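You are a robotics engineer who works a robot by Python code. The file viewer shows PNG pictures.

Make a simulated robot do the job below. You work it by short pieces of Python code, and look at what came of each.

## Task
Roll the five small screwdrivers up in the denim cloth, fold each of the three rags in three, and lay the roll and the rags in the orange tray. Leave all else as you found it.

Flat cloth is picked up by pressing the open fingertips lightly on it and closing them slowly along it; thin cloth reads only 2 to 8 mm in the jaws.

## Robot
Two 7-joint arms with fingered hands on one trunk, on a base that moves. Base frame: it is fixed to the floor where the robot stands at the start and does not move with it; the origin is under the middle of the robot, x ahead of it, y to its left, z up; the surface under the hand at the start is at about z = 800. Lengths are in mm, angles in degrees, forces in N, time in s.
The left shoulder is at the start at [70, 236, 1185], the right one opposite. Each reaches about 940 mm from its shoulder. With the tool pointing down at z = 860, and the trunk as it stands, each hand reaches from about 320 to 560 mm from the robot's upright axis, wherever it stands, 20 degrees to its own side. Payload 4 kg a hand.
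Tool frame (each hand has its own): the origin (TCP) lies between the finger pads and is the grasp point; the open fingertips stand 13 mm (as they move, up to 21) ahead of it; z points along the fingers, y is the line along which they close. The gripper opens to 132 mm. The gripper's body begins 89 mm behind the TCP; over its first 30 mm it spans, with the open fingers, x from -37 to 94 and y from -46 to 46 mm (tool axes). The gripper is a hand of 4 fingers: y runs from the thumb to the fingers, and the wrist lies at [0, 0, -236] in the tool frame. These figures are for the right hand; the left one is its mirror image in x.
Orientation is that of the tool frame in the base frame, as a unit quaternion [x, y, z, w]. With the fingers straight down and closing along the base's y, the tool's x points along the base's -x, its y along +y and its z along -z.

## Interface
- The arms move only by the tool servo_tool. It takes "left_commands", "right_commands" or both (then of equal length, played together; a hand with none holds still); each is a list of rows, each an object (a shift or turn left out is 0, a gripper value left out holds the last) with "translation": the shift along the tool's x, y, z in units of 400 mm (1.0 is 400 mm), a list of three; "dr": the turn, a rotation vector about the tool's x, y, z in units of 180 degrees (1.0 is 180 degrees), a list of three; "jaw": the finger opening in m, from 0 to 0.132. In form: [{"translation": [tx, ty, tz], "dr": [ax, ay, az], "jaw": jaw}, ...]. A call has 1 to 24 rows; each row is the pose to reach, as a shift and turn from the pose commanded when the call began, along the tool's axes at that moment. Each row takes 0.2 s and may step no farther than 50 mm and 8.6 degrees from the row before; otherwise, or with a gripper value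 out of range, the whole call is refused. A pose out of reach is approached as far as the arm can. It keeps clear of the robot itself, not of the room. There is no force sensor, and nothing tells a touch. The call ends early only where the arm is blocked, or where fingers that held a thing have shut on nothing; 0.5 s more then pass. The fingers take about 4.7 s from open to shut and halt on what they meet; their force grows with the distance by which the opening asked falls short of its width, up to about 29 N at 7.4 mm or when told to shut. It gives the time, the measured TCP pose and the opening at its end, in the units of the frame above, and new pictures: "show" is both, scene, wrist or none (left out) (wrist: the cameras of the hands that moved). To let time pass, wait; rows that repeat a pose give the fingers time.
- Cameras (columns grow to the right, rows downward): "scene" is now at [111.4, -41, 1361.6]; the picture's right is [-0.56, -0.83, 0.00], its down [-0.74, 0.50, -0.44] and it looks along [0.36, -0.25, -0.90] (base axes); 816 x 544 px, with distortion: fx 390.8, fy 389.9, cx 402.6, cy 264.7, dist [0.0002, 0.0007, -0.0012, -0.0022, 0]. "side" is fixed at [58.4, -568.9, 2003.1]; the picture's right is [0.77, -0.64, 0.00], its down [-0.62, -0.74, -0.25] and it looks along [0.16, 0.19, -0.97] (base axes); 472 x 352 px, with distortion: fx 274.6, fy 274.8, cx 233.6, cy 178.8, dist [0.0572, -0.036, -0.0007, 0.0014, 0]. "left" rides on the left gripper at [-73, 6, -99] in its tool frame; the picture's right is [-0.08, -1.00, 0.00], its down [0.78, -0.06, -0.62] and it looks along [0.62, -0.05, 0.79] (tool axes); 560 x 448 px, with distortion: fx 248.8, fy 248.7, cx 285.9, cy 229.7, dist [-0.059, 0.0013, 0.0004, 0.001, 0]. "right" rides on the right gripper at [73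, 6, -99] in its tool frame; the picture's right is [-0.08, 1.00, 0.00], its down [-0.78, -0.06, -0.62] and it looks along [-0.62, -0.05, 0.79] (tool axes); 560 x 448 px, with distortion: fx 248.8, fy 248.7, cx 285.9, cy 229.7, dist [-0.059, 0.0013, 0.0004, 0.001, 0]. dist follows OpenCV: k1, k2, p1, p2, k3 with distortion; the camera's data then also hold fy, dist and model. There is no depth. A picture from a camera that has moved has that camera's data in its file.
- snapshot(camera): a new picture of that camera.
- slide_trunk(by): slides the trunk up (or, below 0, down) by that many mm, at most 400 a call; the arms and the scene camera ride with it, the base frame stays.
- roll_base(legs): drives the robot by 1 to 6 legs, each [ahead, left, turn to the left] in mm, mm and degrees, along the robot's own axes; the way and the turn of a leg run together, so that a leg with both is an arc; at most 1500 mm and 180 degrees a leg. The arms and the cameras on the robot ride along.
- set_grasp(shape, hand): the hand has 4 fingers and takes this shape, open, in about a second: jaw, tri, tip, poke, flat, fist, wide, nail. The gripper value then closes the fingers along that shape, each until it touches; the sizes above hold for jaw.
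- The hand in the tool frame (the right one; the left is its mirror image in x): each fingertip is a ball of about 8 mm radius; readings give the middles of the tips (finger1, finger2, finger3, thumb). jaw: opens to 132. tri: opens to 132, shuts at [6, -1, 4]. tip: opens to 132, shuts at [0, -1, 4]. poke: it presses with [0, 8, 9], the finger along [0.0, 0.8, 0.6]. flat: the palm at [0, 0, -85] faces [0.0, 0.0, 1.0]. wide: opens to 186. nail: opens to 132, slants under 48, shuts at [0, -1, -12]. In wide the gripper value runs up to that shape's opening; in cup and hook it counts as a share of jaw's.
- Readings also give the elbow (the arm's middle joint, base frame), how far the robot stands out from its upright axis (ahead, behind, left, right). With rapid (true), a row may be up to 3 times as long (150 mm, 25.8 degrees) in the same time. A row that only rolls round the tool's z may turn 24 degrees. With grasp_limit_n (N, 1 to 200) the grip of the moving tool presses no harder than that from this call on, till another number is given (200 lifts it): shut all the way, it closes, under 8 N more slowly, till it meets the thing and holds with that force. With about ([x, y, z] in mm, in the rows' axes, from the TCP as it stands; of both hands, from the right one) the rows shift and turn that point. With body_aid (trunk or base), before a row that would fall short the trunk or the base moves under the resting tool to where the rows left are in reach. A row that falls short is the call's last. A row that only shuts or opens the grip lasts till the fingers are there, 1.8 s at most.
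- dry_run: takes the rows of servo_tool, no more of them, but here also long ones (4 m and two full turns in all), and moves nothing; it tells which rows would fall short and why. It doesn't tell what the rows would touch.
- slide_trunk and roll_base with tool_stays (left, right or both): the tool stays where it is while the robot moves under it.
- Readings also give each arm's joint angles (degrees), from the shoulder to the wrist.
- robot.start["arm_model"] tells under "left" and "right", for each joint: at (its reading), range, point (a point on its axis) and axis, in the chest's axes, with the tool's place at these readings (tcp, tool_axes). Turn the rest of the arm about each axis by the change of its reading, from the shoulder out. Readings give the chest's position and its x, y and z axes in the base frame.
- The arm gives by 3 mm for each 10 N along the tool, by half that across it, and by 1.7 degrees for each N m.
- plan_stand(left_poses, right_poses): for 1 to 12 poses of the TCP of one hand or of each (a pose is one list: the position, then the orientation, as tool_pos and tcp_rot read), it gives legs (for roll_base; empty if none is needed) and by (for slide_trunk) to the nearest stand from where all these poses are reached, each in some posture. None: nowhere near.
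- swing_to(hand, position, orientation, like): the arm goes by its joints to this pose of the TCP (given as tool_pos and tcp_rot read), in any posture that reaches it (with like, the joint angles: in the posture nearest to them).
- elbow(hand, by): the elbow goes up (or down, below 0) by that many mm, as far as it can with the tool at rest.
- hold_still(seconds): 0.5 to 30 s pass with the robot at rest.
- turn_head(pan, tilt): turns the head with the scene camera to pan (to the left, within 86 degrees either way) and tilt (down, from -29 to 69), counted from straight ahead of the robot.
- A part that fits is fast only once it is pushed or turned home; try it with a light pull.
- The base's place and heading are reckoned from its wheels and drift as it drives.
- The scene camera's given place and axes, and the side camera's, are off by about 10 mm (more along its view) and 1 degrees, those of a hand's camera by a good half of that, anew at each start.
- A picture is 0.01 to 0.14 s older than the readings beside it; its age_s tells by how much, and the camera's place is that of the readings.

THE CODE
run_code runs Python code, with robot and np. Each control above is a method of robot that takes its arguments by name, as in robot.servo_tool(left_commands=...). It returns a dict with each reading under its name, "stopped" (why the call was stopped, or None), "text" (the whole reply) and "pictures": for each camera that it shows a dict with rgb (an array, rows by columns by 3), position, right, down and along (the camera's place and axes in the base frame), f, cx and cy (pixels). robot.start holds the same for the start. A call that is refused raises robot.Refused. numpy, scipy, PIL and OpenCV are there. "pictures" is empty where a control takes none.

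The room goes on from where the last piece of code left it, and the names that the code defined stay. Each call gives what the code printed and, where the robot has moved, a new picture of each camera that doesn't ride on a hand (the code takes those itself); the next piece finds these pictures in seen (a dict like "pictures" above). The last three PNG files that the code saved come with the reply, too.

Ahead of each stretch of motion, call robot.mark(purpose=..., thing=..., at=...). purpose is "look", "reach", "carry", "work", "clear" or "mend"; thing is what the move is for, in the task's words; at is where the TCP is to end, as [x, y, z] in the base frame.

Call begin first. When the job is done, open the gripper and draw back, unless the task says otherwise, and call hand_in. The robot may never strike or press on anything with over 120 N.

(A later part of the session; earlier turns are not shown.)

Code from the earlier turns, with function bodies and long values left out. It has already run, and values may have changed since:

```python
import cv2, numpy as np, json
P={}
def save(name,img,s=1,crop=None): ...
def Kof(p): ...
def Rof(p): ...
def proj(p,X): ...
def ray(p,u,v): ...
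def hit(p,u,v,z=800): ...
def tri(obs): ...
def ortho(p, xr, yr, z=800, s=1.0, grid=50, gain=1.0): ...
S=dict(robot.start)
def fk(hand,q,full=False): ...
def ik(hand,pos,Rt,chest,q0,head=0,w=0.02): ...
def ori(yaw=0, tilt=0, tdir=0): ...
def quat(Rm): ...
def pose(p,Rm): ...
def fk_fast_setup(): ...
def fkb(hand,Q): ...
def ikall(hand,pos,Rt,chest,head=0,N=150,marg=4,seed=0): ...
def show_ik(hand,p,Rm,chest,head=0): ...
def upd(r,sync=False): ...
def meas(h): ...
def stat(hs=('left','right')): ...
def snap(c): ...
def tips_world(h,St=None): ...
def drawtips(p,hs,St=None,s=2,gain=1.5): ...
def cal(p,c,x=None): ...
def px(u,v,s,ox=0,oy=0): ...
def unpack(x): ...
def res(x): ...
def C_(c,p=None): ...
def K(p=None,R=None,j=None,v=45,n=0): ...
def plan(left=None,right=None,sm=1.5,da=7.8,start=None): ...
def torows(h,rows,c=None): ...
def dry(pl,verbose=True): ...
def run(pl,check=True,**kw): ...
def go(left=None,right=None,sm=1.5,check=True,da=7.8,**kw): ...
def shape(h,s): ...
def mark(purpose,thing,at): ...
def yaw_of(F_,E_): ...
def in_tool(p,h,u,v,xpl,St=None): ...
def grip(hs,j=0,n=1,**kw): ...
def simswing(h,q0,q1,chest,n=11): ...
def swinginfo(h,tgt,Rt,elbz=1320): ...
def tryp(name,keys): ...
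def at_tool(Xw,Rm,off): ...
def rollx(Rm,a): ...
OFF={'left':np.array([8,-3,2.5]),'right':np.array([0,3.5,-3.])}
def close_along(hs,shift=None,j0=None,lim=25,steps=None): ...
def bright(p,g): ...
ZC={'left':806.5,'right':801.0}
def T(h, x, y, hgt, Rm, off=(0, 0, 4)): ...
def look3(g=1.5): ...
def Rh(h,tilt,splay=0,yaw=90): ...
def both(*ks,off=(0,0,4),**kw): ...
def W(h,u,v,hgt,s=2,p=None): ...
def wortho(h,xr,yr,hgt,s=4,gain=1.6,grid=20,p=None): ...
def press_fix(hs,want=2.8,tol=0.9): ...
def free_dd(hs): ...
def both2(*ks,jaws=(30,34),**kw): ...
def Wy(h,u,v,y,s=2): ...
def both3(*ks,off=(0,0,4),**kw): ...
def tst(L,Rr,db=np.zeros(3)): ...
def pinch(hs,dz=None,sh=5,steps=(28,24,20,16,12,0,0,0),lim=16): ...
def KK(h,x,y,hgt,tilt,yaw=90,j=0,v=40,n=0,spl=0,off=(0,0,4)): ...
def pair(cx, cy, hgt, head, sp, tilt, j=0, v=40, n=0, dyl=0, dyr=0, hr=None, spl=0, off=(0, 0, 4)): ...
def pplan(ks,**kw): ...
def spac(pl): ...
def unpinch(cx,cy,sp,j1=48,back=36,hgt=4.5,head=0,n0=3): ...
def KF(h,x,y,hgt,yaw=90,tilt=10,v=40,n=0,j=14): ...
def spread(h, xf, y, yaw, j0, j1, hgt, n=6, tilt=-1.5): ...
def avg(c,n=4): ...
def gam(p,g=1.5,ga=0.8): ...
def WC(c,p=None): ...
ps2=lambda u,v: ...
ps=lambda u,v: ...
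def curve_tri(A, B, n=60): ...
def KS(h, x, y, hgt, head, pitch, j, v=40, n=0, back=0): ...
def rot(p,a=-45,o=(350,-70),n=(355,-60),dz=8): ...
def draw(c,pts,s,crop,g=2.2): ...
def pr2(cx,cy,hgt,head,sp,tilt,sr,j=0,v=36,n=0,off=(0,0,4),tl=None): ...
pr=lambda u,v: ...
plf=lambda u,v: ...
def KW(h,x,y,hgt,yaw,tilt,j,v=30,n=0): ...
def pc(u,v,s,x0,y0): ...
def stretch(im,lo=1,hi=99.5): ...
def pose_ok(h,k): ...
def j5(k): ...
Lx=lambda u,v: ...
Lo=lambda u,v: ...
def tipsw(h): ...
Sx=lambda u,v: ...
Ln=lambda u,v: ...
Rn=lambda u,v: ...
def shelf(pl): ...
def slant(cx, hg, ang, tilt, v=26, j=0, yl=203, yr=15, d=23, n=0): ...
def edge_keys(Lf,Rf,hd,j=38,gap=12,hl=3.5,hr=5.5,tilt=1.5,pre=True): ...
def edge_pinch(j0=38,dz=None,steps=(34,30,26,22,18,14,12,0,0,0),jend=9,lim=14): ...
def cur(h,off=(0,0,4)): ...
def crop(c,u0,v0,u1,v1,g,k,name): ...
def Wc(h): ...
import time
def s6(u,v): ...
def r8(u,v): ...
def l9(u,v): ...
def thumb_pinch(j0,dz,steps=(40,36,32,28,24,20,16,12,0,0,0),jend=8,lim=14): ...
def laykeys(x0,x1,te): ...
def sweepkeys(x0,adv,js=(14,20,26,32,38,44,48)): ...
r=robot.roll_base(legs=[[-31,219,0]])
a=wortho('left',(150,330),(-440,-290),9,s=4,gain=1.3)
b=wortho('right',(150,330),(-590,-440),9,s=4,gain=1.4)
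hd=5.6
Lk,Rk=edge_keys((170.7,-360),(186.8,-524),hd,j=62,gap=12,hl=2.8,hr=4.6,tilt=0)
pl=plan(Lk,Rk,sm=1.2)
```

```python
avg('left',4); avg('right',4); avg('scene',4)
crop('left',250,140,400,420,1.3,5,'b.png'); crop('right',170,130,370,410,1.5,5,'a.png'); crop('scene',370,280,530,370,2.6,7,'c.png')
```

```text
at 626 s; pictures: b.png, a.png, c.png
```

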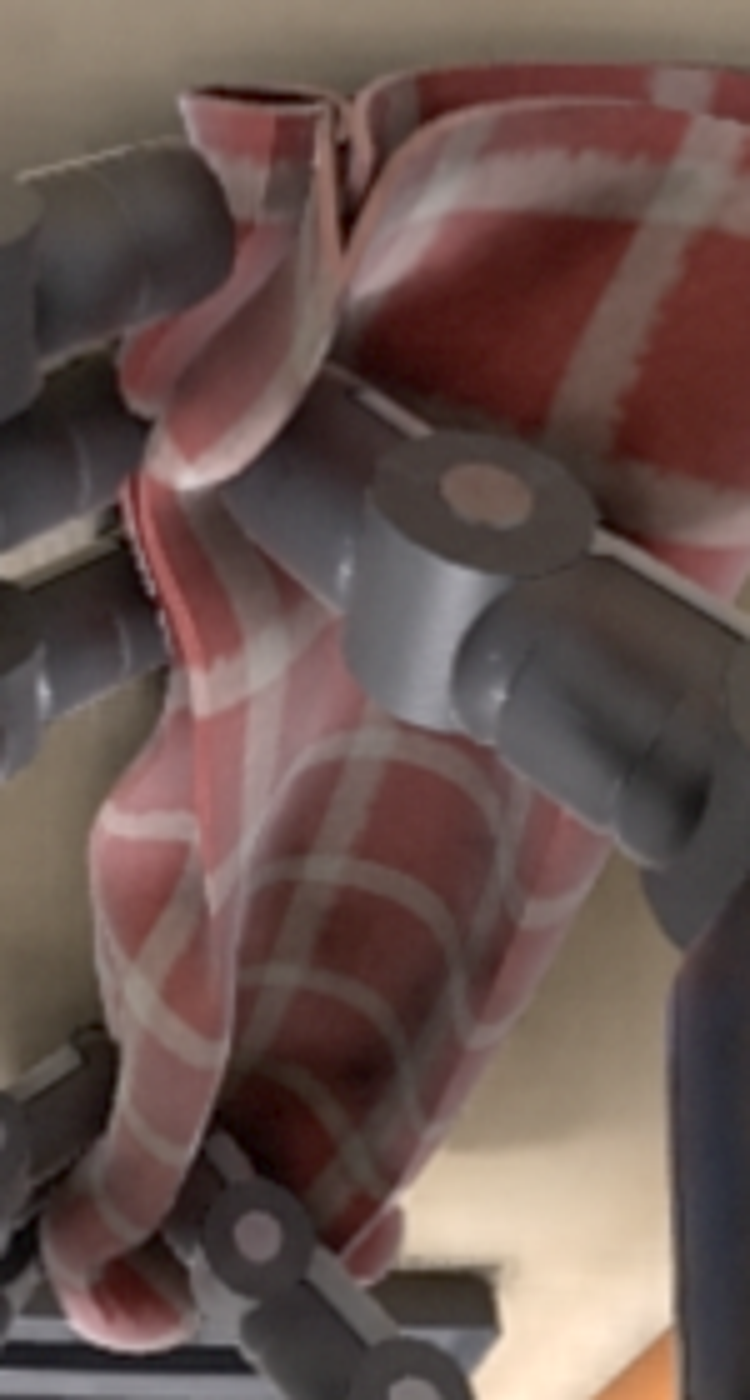

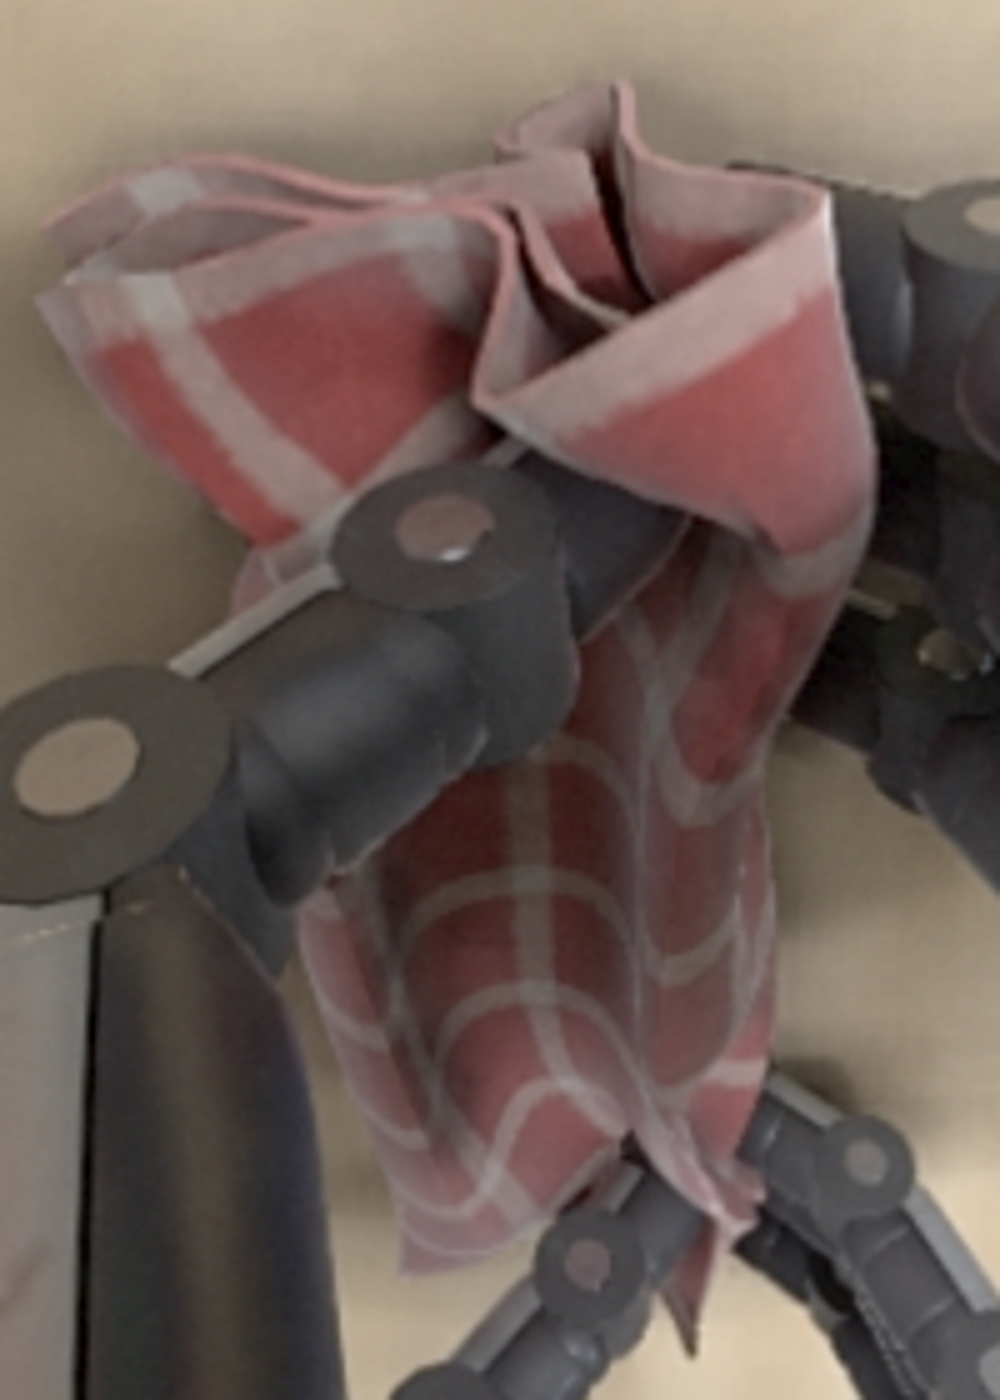

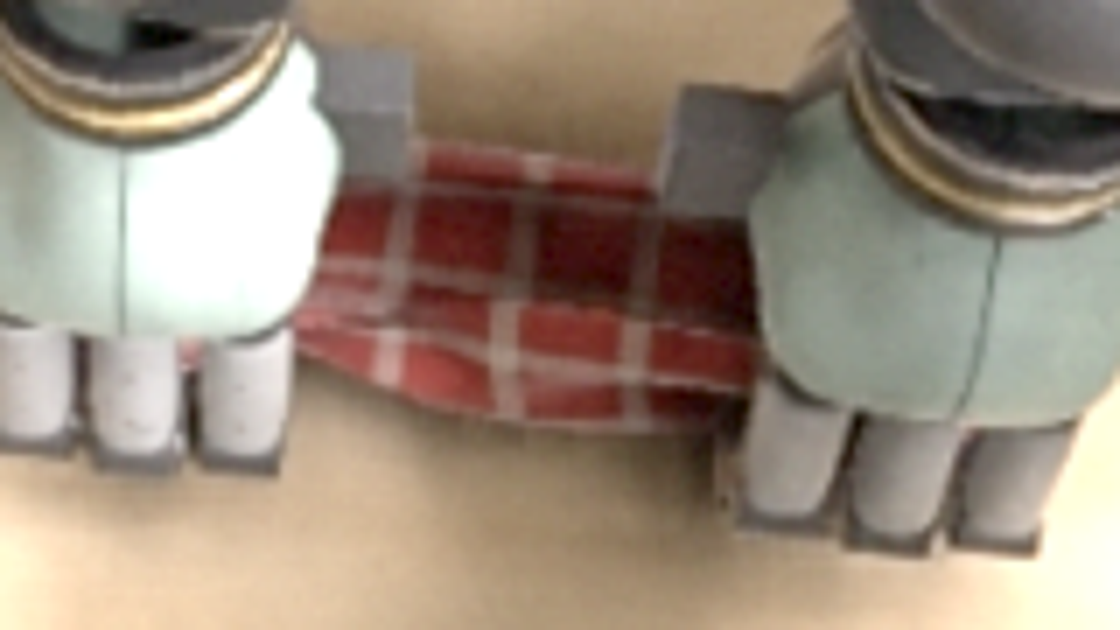

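```python
a,b=cur('left'),cur('right'); c=(a+b)/2; sp=np.linalg.norm((a-b)[:2]); print(a.round(1),b.round(1),sp)
ks=[pair(c[0]+4,c[1],30,hd,sp,4,0,12),pair(c[0]+30,c[1]-8,85,4.5,sp+1,10,0,22),pair(c[0]+70,c[1]-35,130,2.8,sp+1,14,0,26)]
pl=pplan(ks,sm=1.5); print(len(pl['left']),shelf(pl),dry(pl))
mark('carry','red rag',[c[0]+70,c[1]-35,934])
try: run(pl)
except RuntimeError as e: print(e)
stat(); time.sleep(1); look3(1.4)
crop('scene',380,200,600,330,2.0,5,'c.png')
```

```text
[ 223.4 -354.8    3.5] [ 239.5 -518.8    6.4] 164.78837944466827
10 {'left': 93, 'right': 96} True
left pos [ 304.1 -394.1  940.9] d [-0.1 -1.7  0.2] dang 0.3 open 1.9 q [ 113.   13. -114.  122.  -67.   -4.   16.] elb [ 239. -146. 1371.]
right pos [ 305.2 -551.6  934.6] d [ 0.6 -0.4 -0.3] dang 0.2 open 3.8 q [ 109.   31. -114.  131.  -71.  -10.    7.] elb [ 246. -819. 1341.]
t 628.9 stopped None base [-137.4, -448.8, 2.8] chest [-136.4, -447.4, 1248.8]
at 629 s; pictures: scene, side, a.png, b.png, c.png
```

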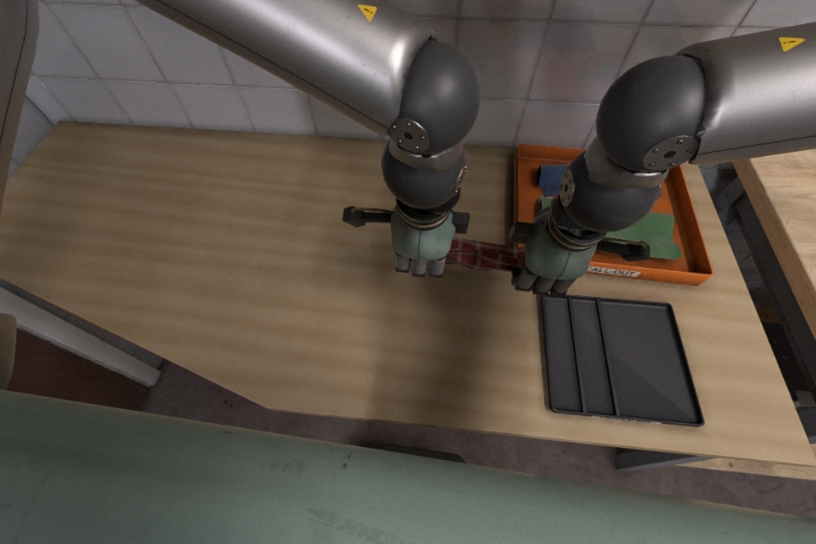

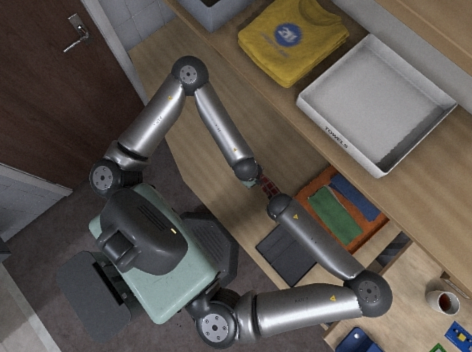

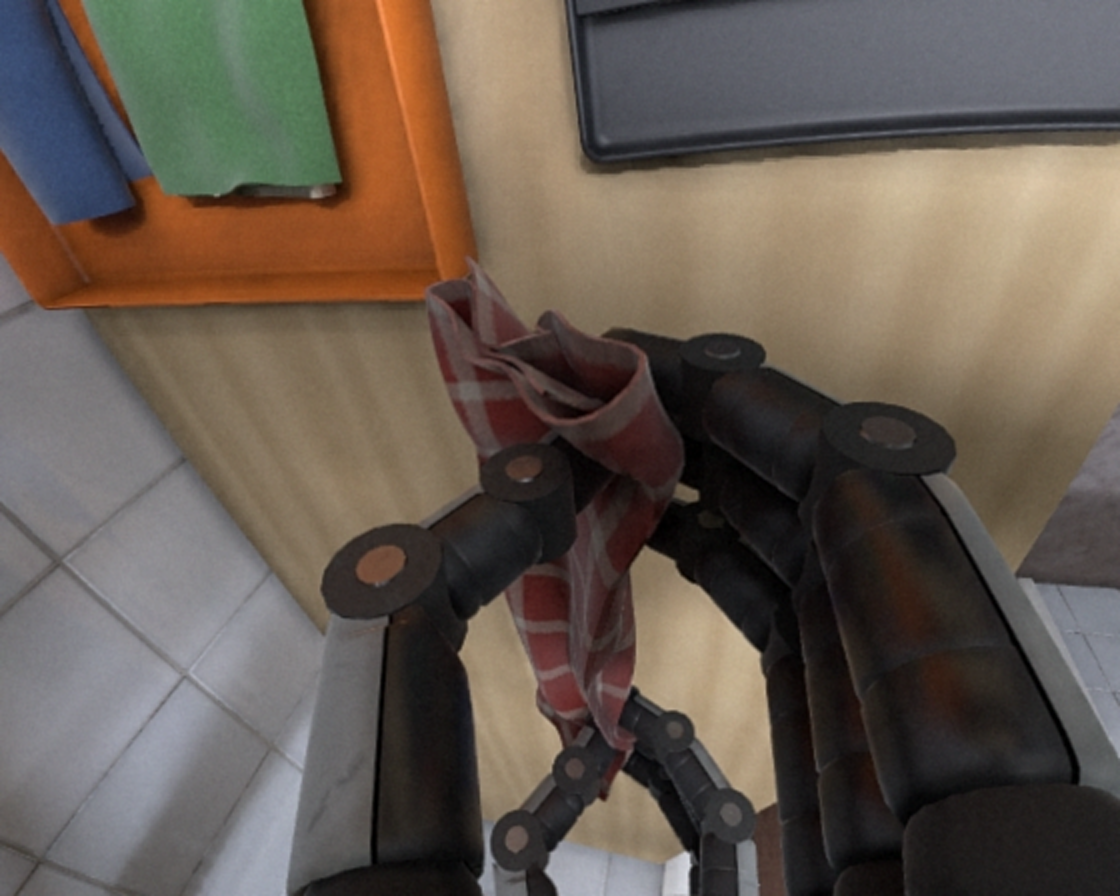

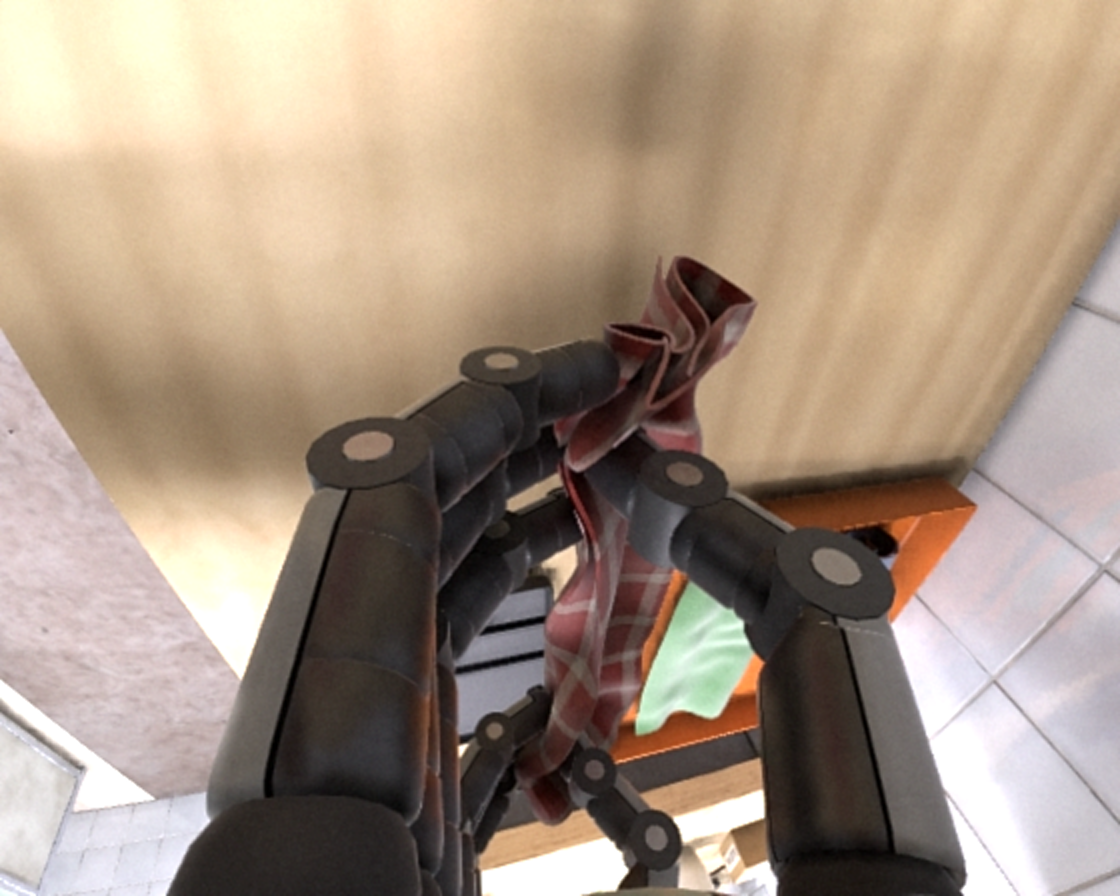

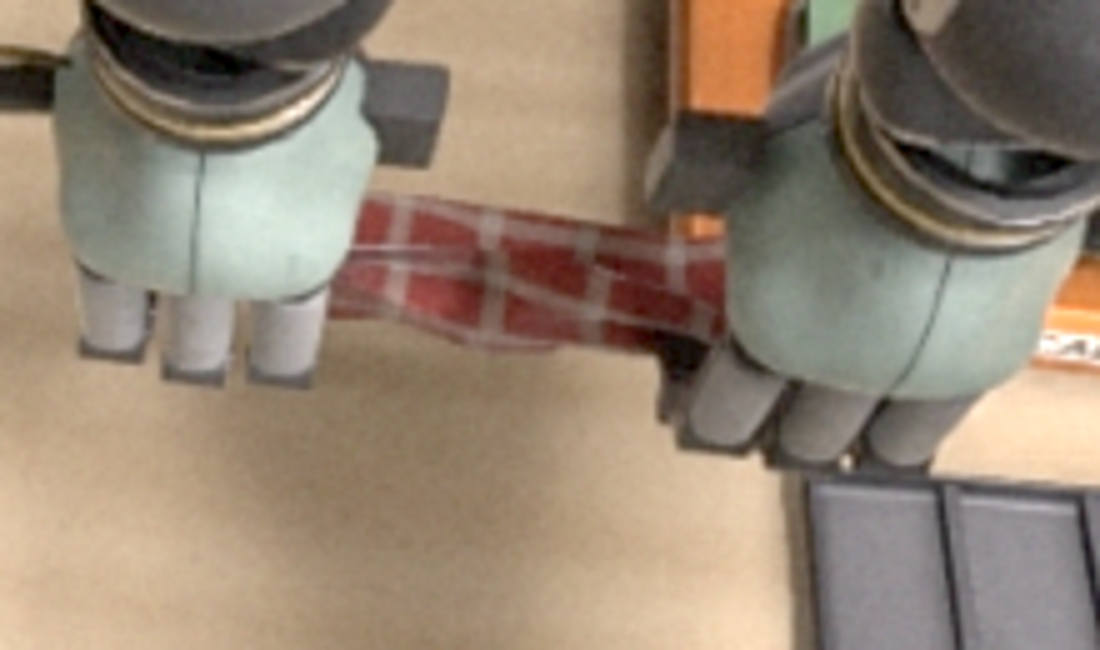

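```python
stat()
look3(1.6)
```

```text
left pos [ 304.1 -394.1  940.9] d [-0.1 -1.7  0.2] dang 0.3 open 1.9 q [ 113.   13. -114.  122.  -67.   -4.   16.] elb [ 239. -146. 1371.]
right pos [ 305.2 -551.6  934.6] d [ 0.6 -0.4 -0.3] dang 0.2 open 3.8 q [ 109.   31. -114.  131.  -71.  -10.    7.] elb [ 246. -819. 1341.]
t 628.9 stopped None base [-137.4, -448.8, 2.8] chest [-136.4, -447.4, 1248.8]
at 629 s; pictures: a.png, b.png
```

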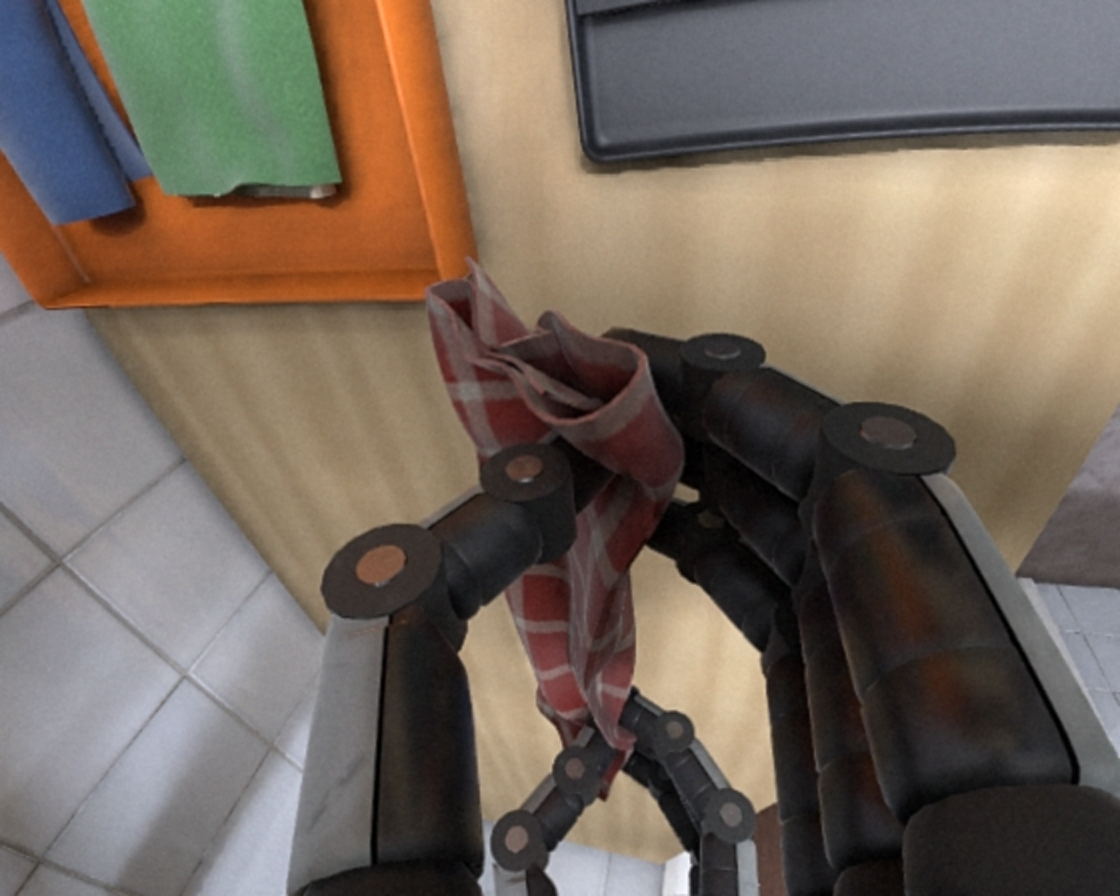

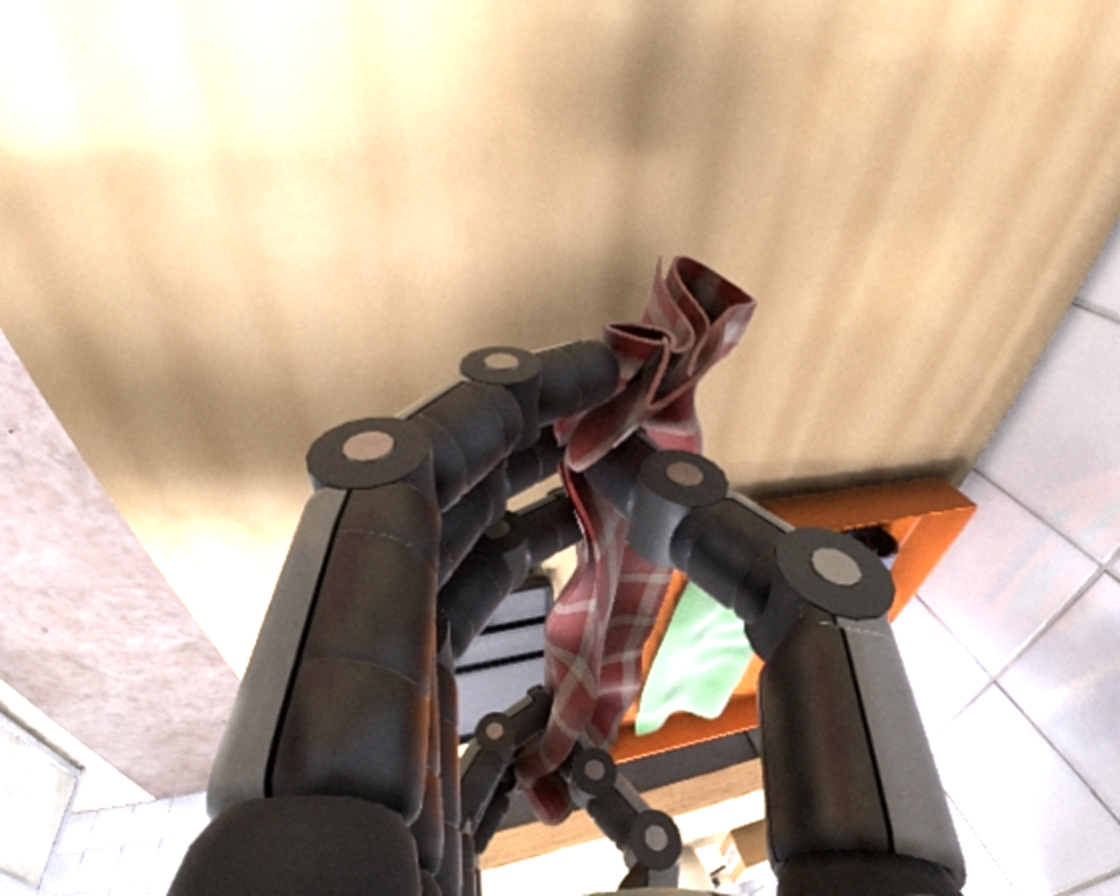

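```python
mark('carry','red rag',(340,-765,935))
r=robot.roll_base(legs=[[27,-214,0]]); upd(r,sync=True); stat()
look3(1.6)
print(cur('left'),cur('right'))
im=wortho('right',(370,700),(-900,-540),22)
save('c.png',im) if isinstance(im,np.ndarray) else print(type(im))
```

```text
left pos [ 342.1 -608.   940.6] d [0. 0. 0.] dang 0.0 open 1.9 q [ 113.   12. -114.  122.  -67.   -4.   16.] elb [ 274. -360. 1371.]
right pos [ 344.3 -765.4  934.3] d [0. 0. 0.] dang 0.0 open 3.8 q [ 109.   31. -114.  131.  -71.  -10.    7.] elb [  288. -1032.  1341.]
t 631.3 stopped None base [-103.6, -665.7, 3.1] chest [-98.3, -665.6, 1248.8]
[ 335.38398024 -604.6214249   129.92112961] [ 345.24212492 -768.82615431  129.41323432]
at 631 s; pictures: scene, side, a.png, b.png, c.png
```

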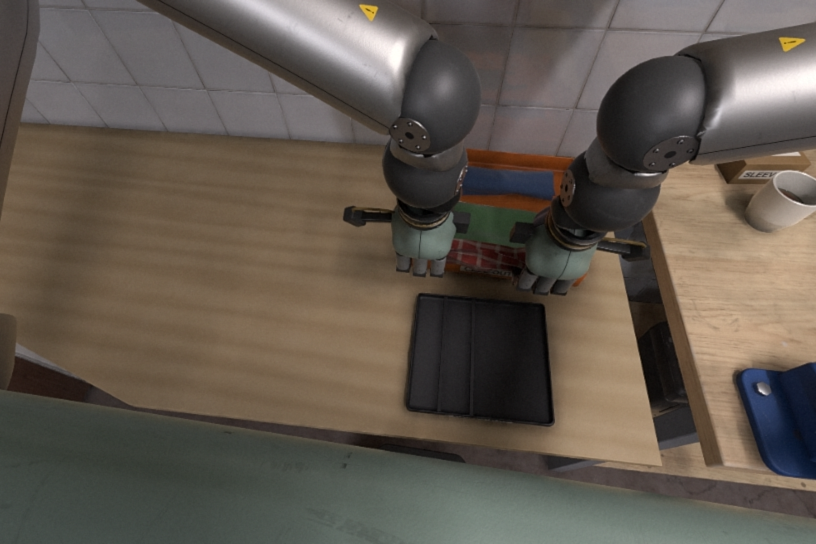

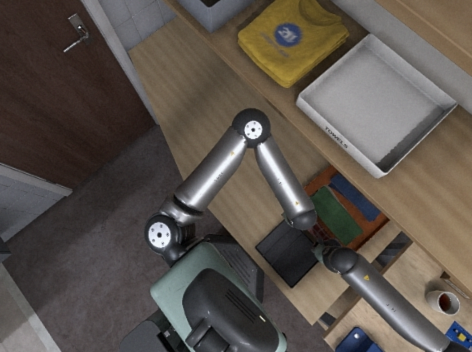

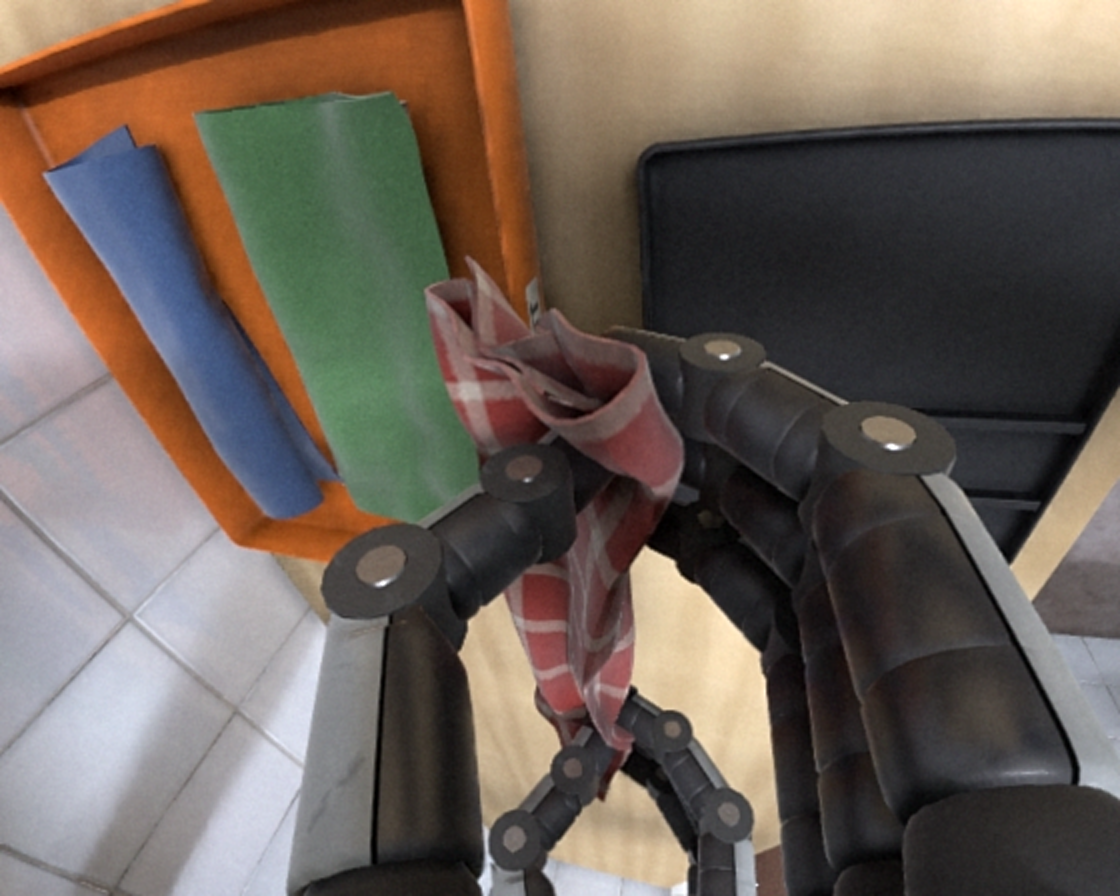

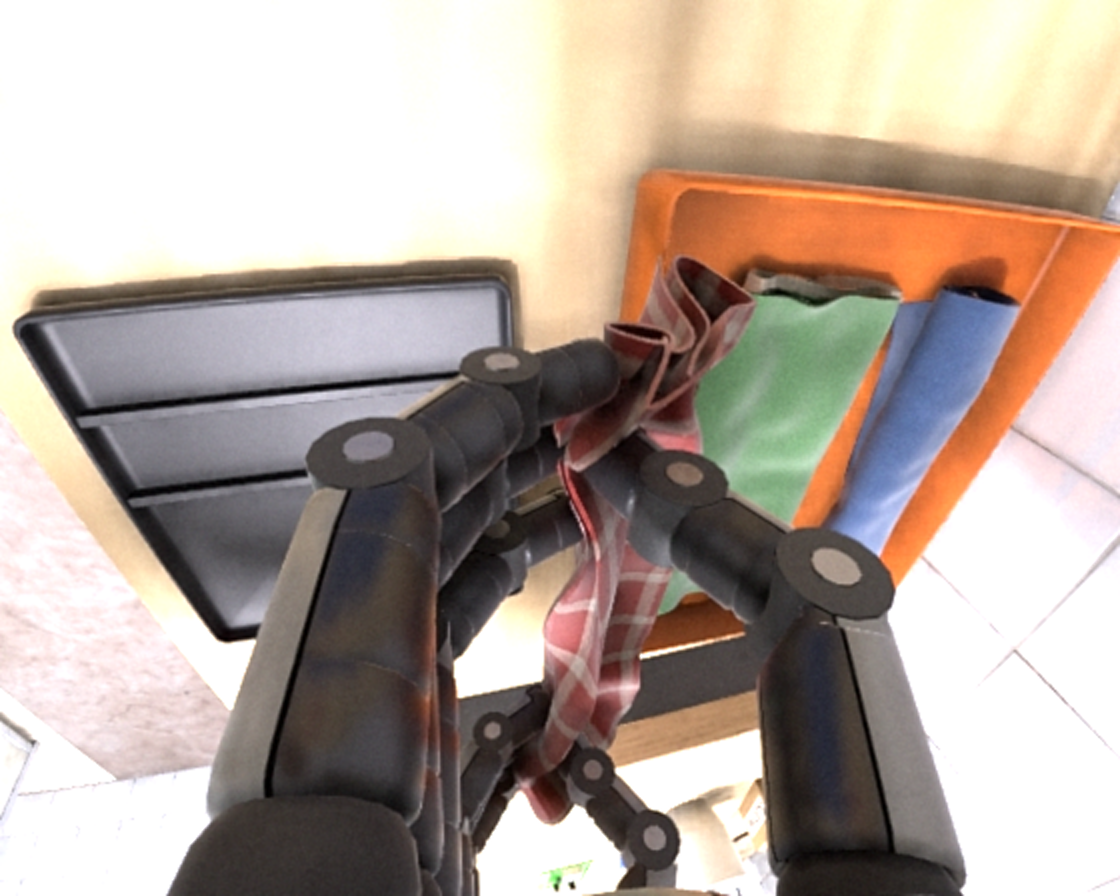

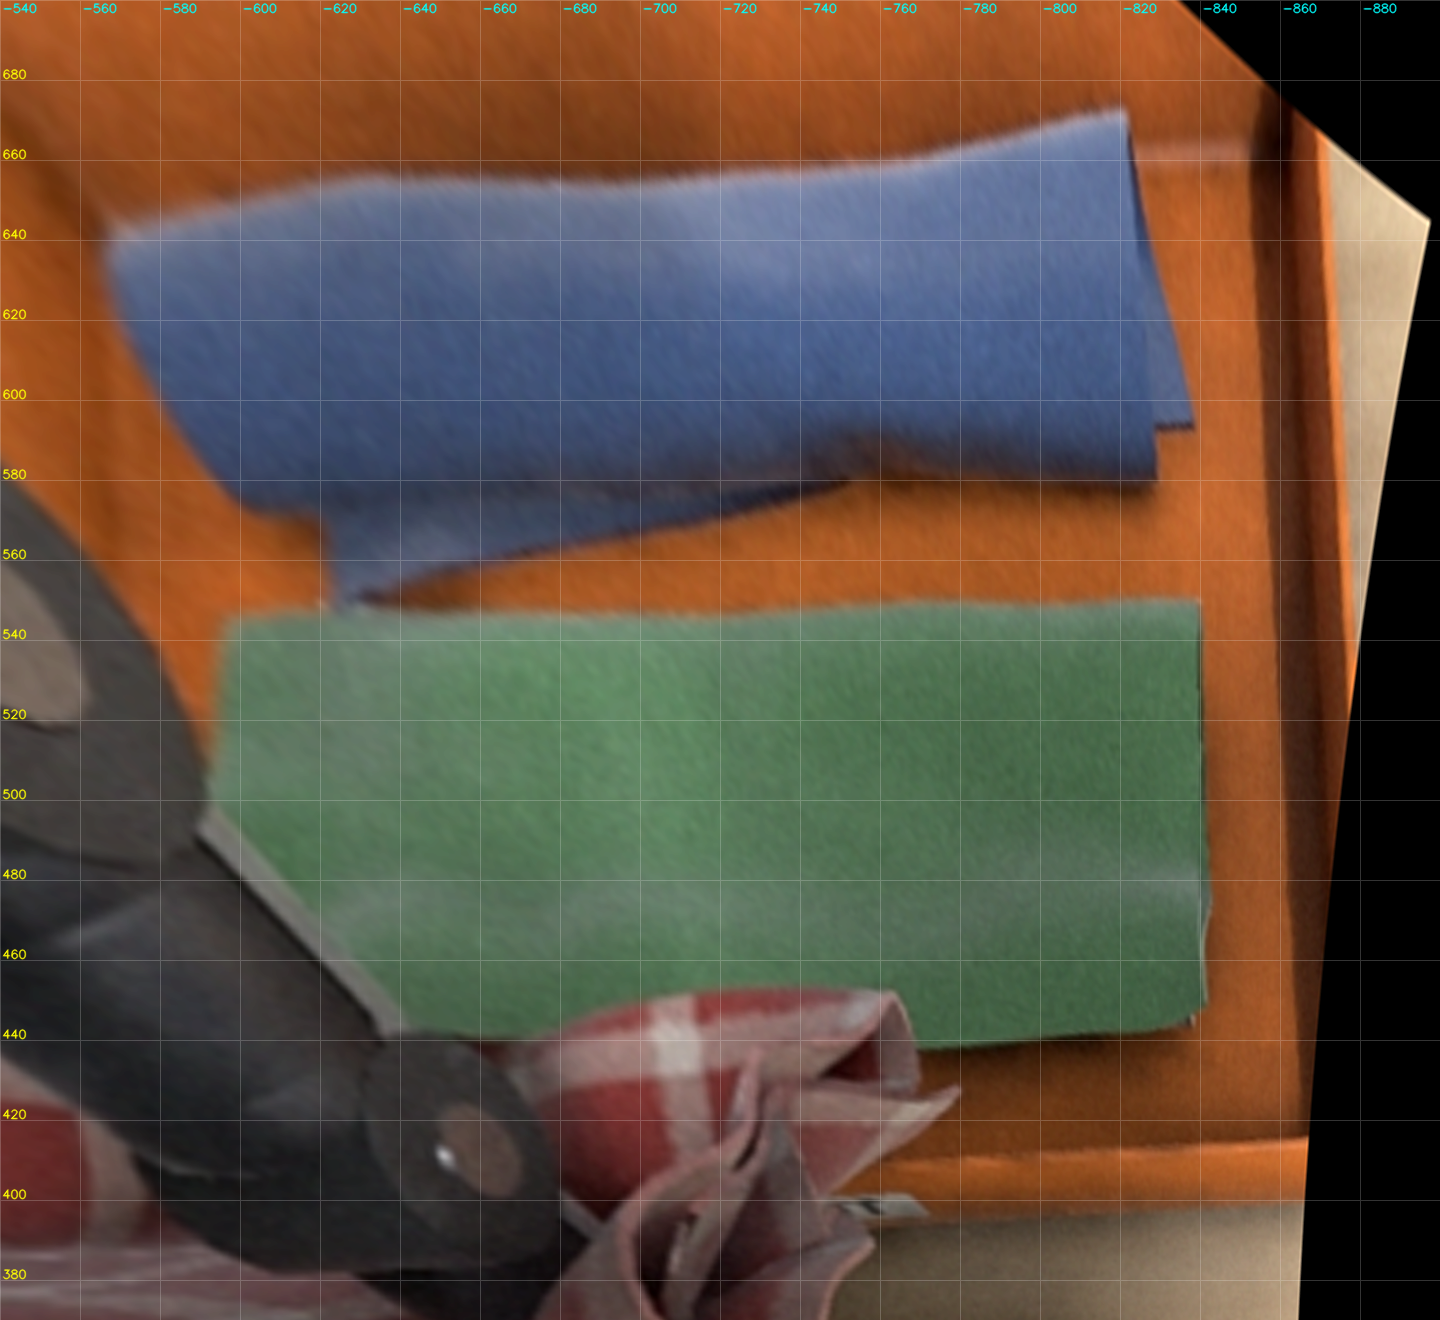

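```python
ks=[pair(440,-705,125,2,165,15,0,40),pair(520,-718,98,1,165,17,0,30)]
pl=pplan(ks); print(len(pl['left']),shelf(pl),dry(pl))
mark('carry','red rag',(520,-800,903))
try: run(pl)
except RuntimeError as e: print(e)
stat(); print(cur('left'),cur('right'))
look3(1.6)
```

```text
7 {'left': 50, 'right': 56} True
left pos [ 524.5 -640.5  908.7] d [-0.6 -1.7  0.1] dang 0.3 open 1.9 q [ 105.    2. -121.   81.  -58.    3.  -12.] elb [ 294. -419. 1325.]
right pos [ 519.9 -795.6  903.6] d [-0.4  1.4  0.8] dang 0.2 open 3.8 q [ 104.   30. -118.   98.  -61.   -7.  -21.] elb [  297. -1028.  1309.]
t 633.1 stopped None base [-103.7, -665.6, 3.2] chest [-97.6, -665.1, 1249.1]
[ 518.56017647 -635.51256515   98.        ] [ 521.43982353 -800.48743485   98.        ]
at 633 s; pictures: scene, side, a.png, b.png
```

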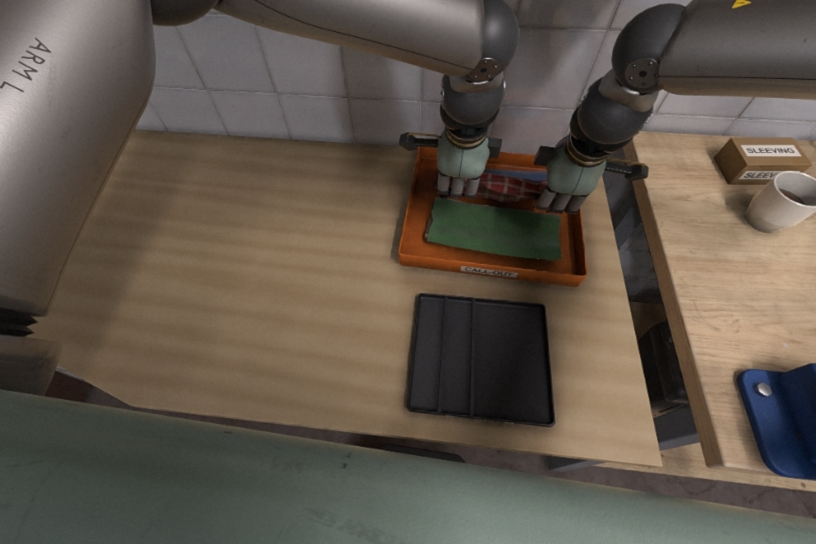

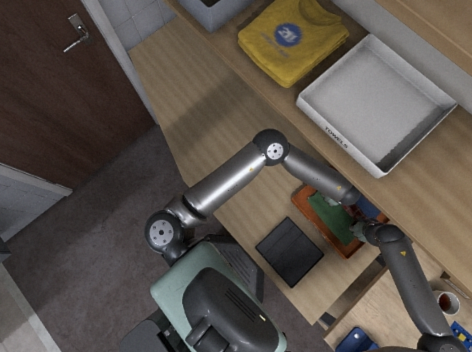

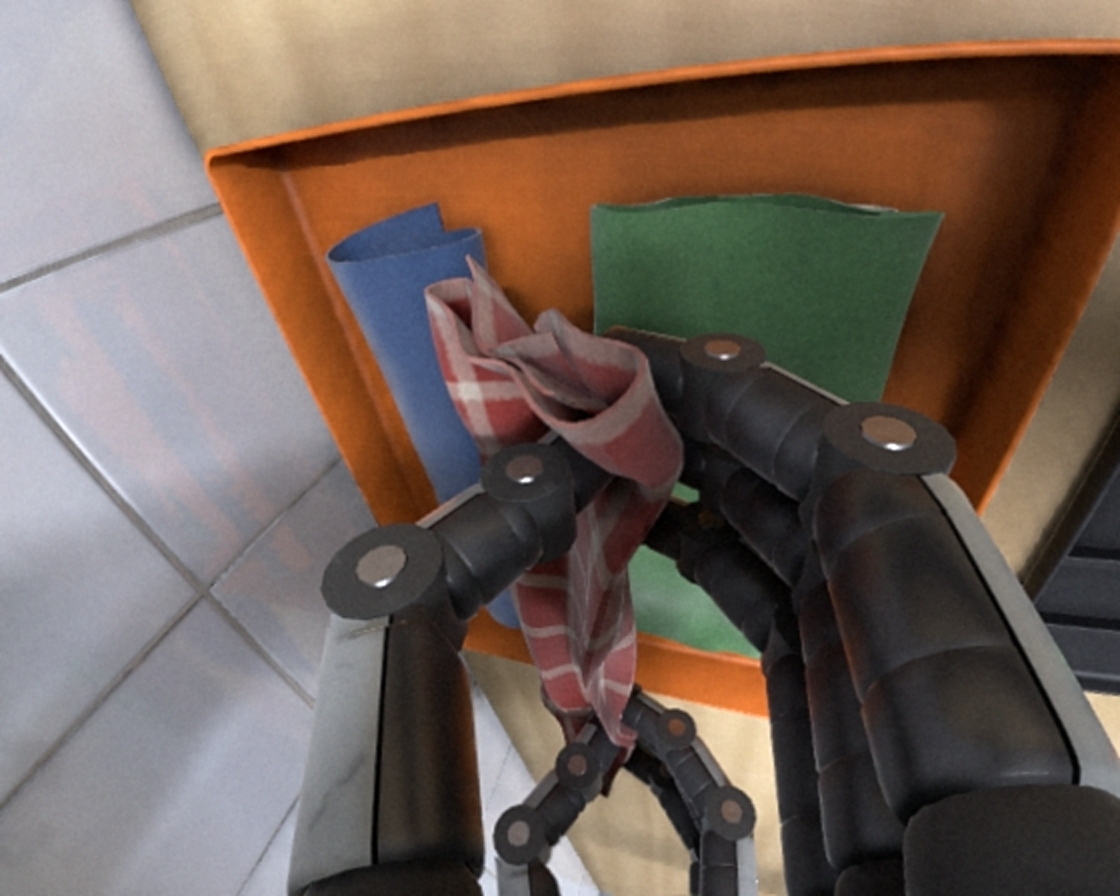

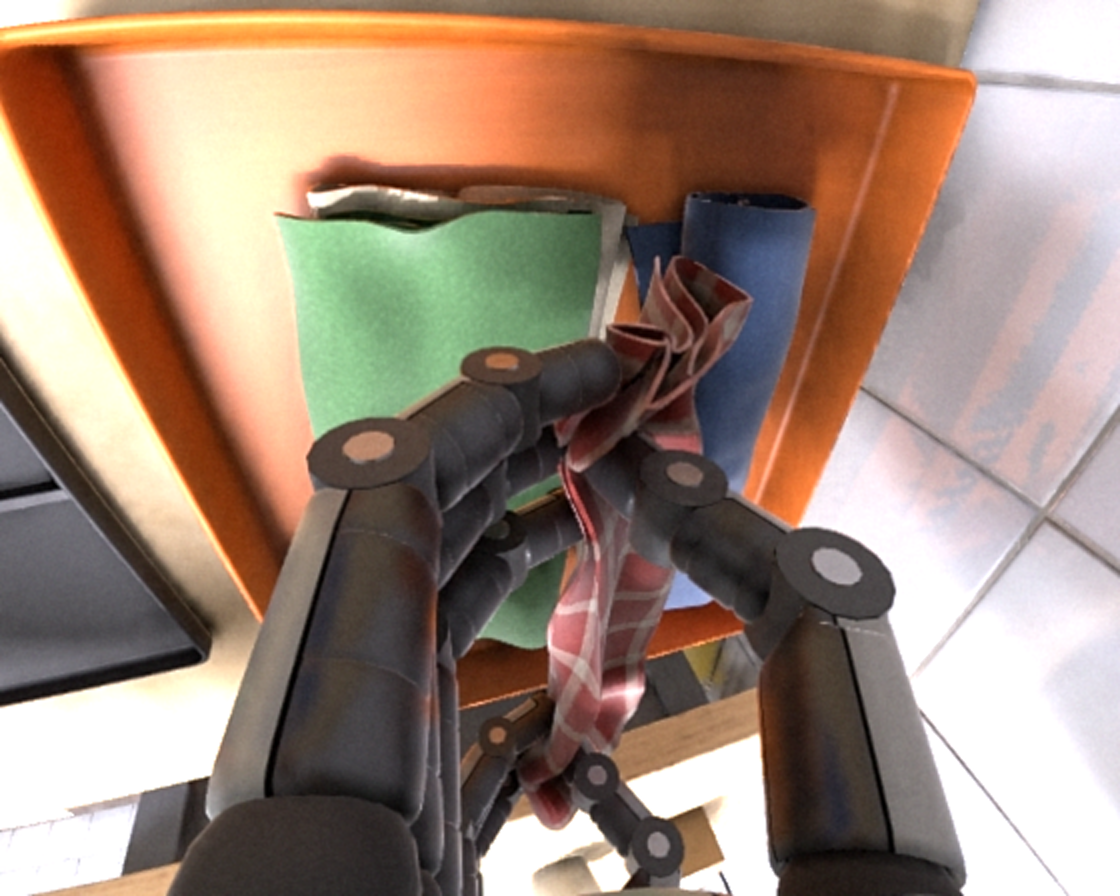

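```python
avg('left',6); avg('right',6); avg('scene',6)
crop('right',195,110,365,280,1.8,6,'a.png')
crop('left',250,110,400,260,1.5,6,'b.png')
crop('scene',400,130,620,290,2.2,5,'c.png')
for h in('left','right'):
    c=C_(h); print(h,c['position']-[OFF[h][0],OFF[h][1],ZC[h]],c['along'])
```

```text
left [ 477.82133381 -561.160961    192.85128783] [ 0.27503053 -0.61354201 -0.74021916]
right [ 495.08719421 -876.54194578  194.64247846] [ 0.27268365  0.62872334 -0.72825173]
at 633 s; pictures: a.png, b.png, c.png
```

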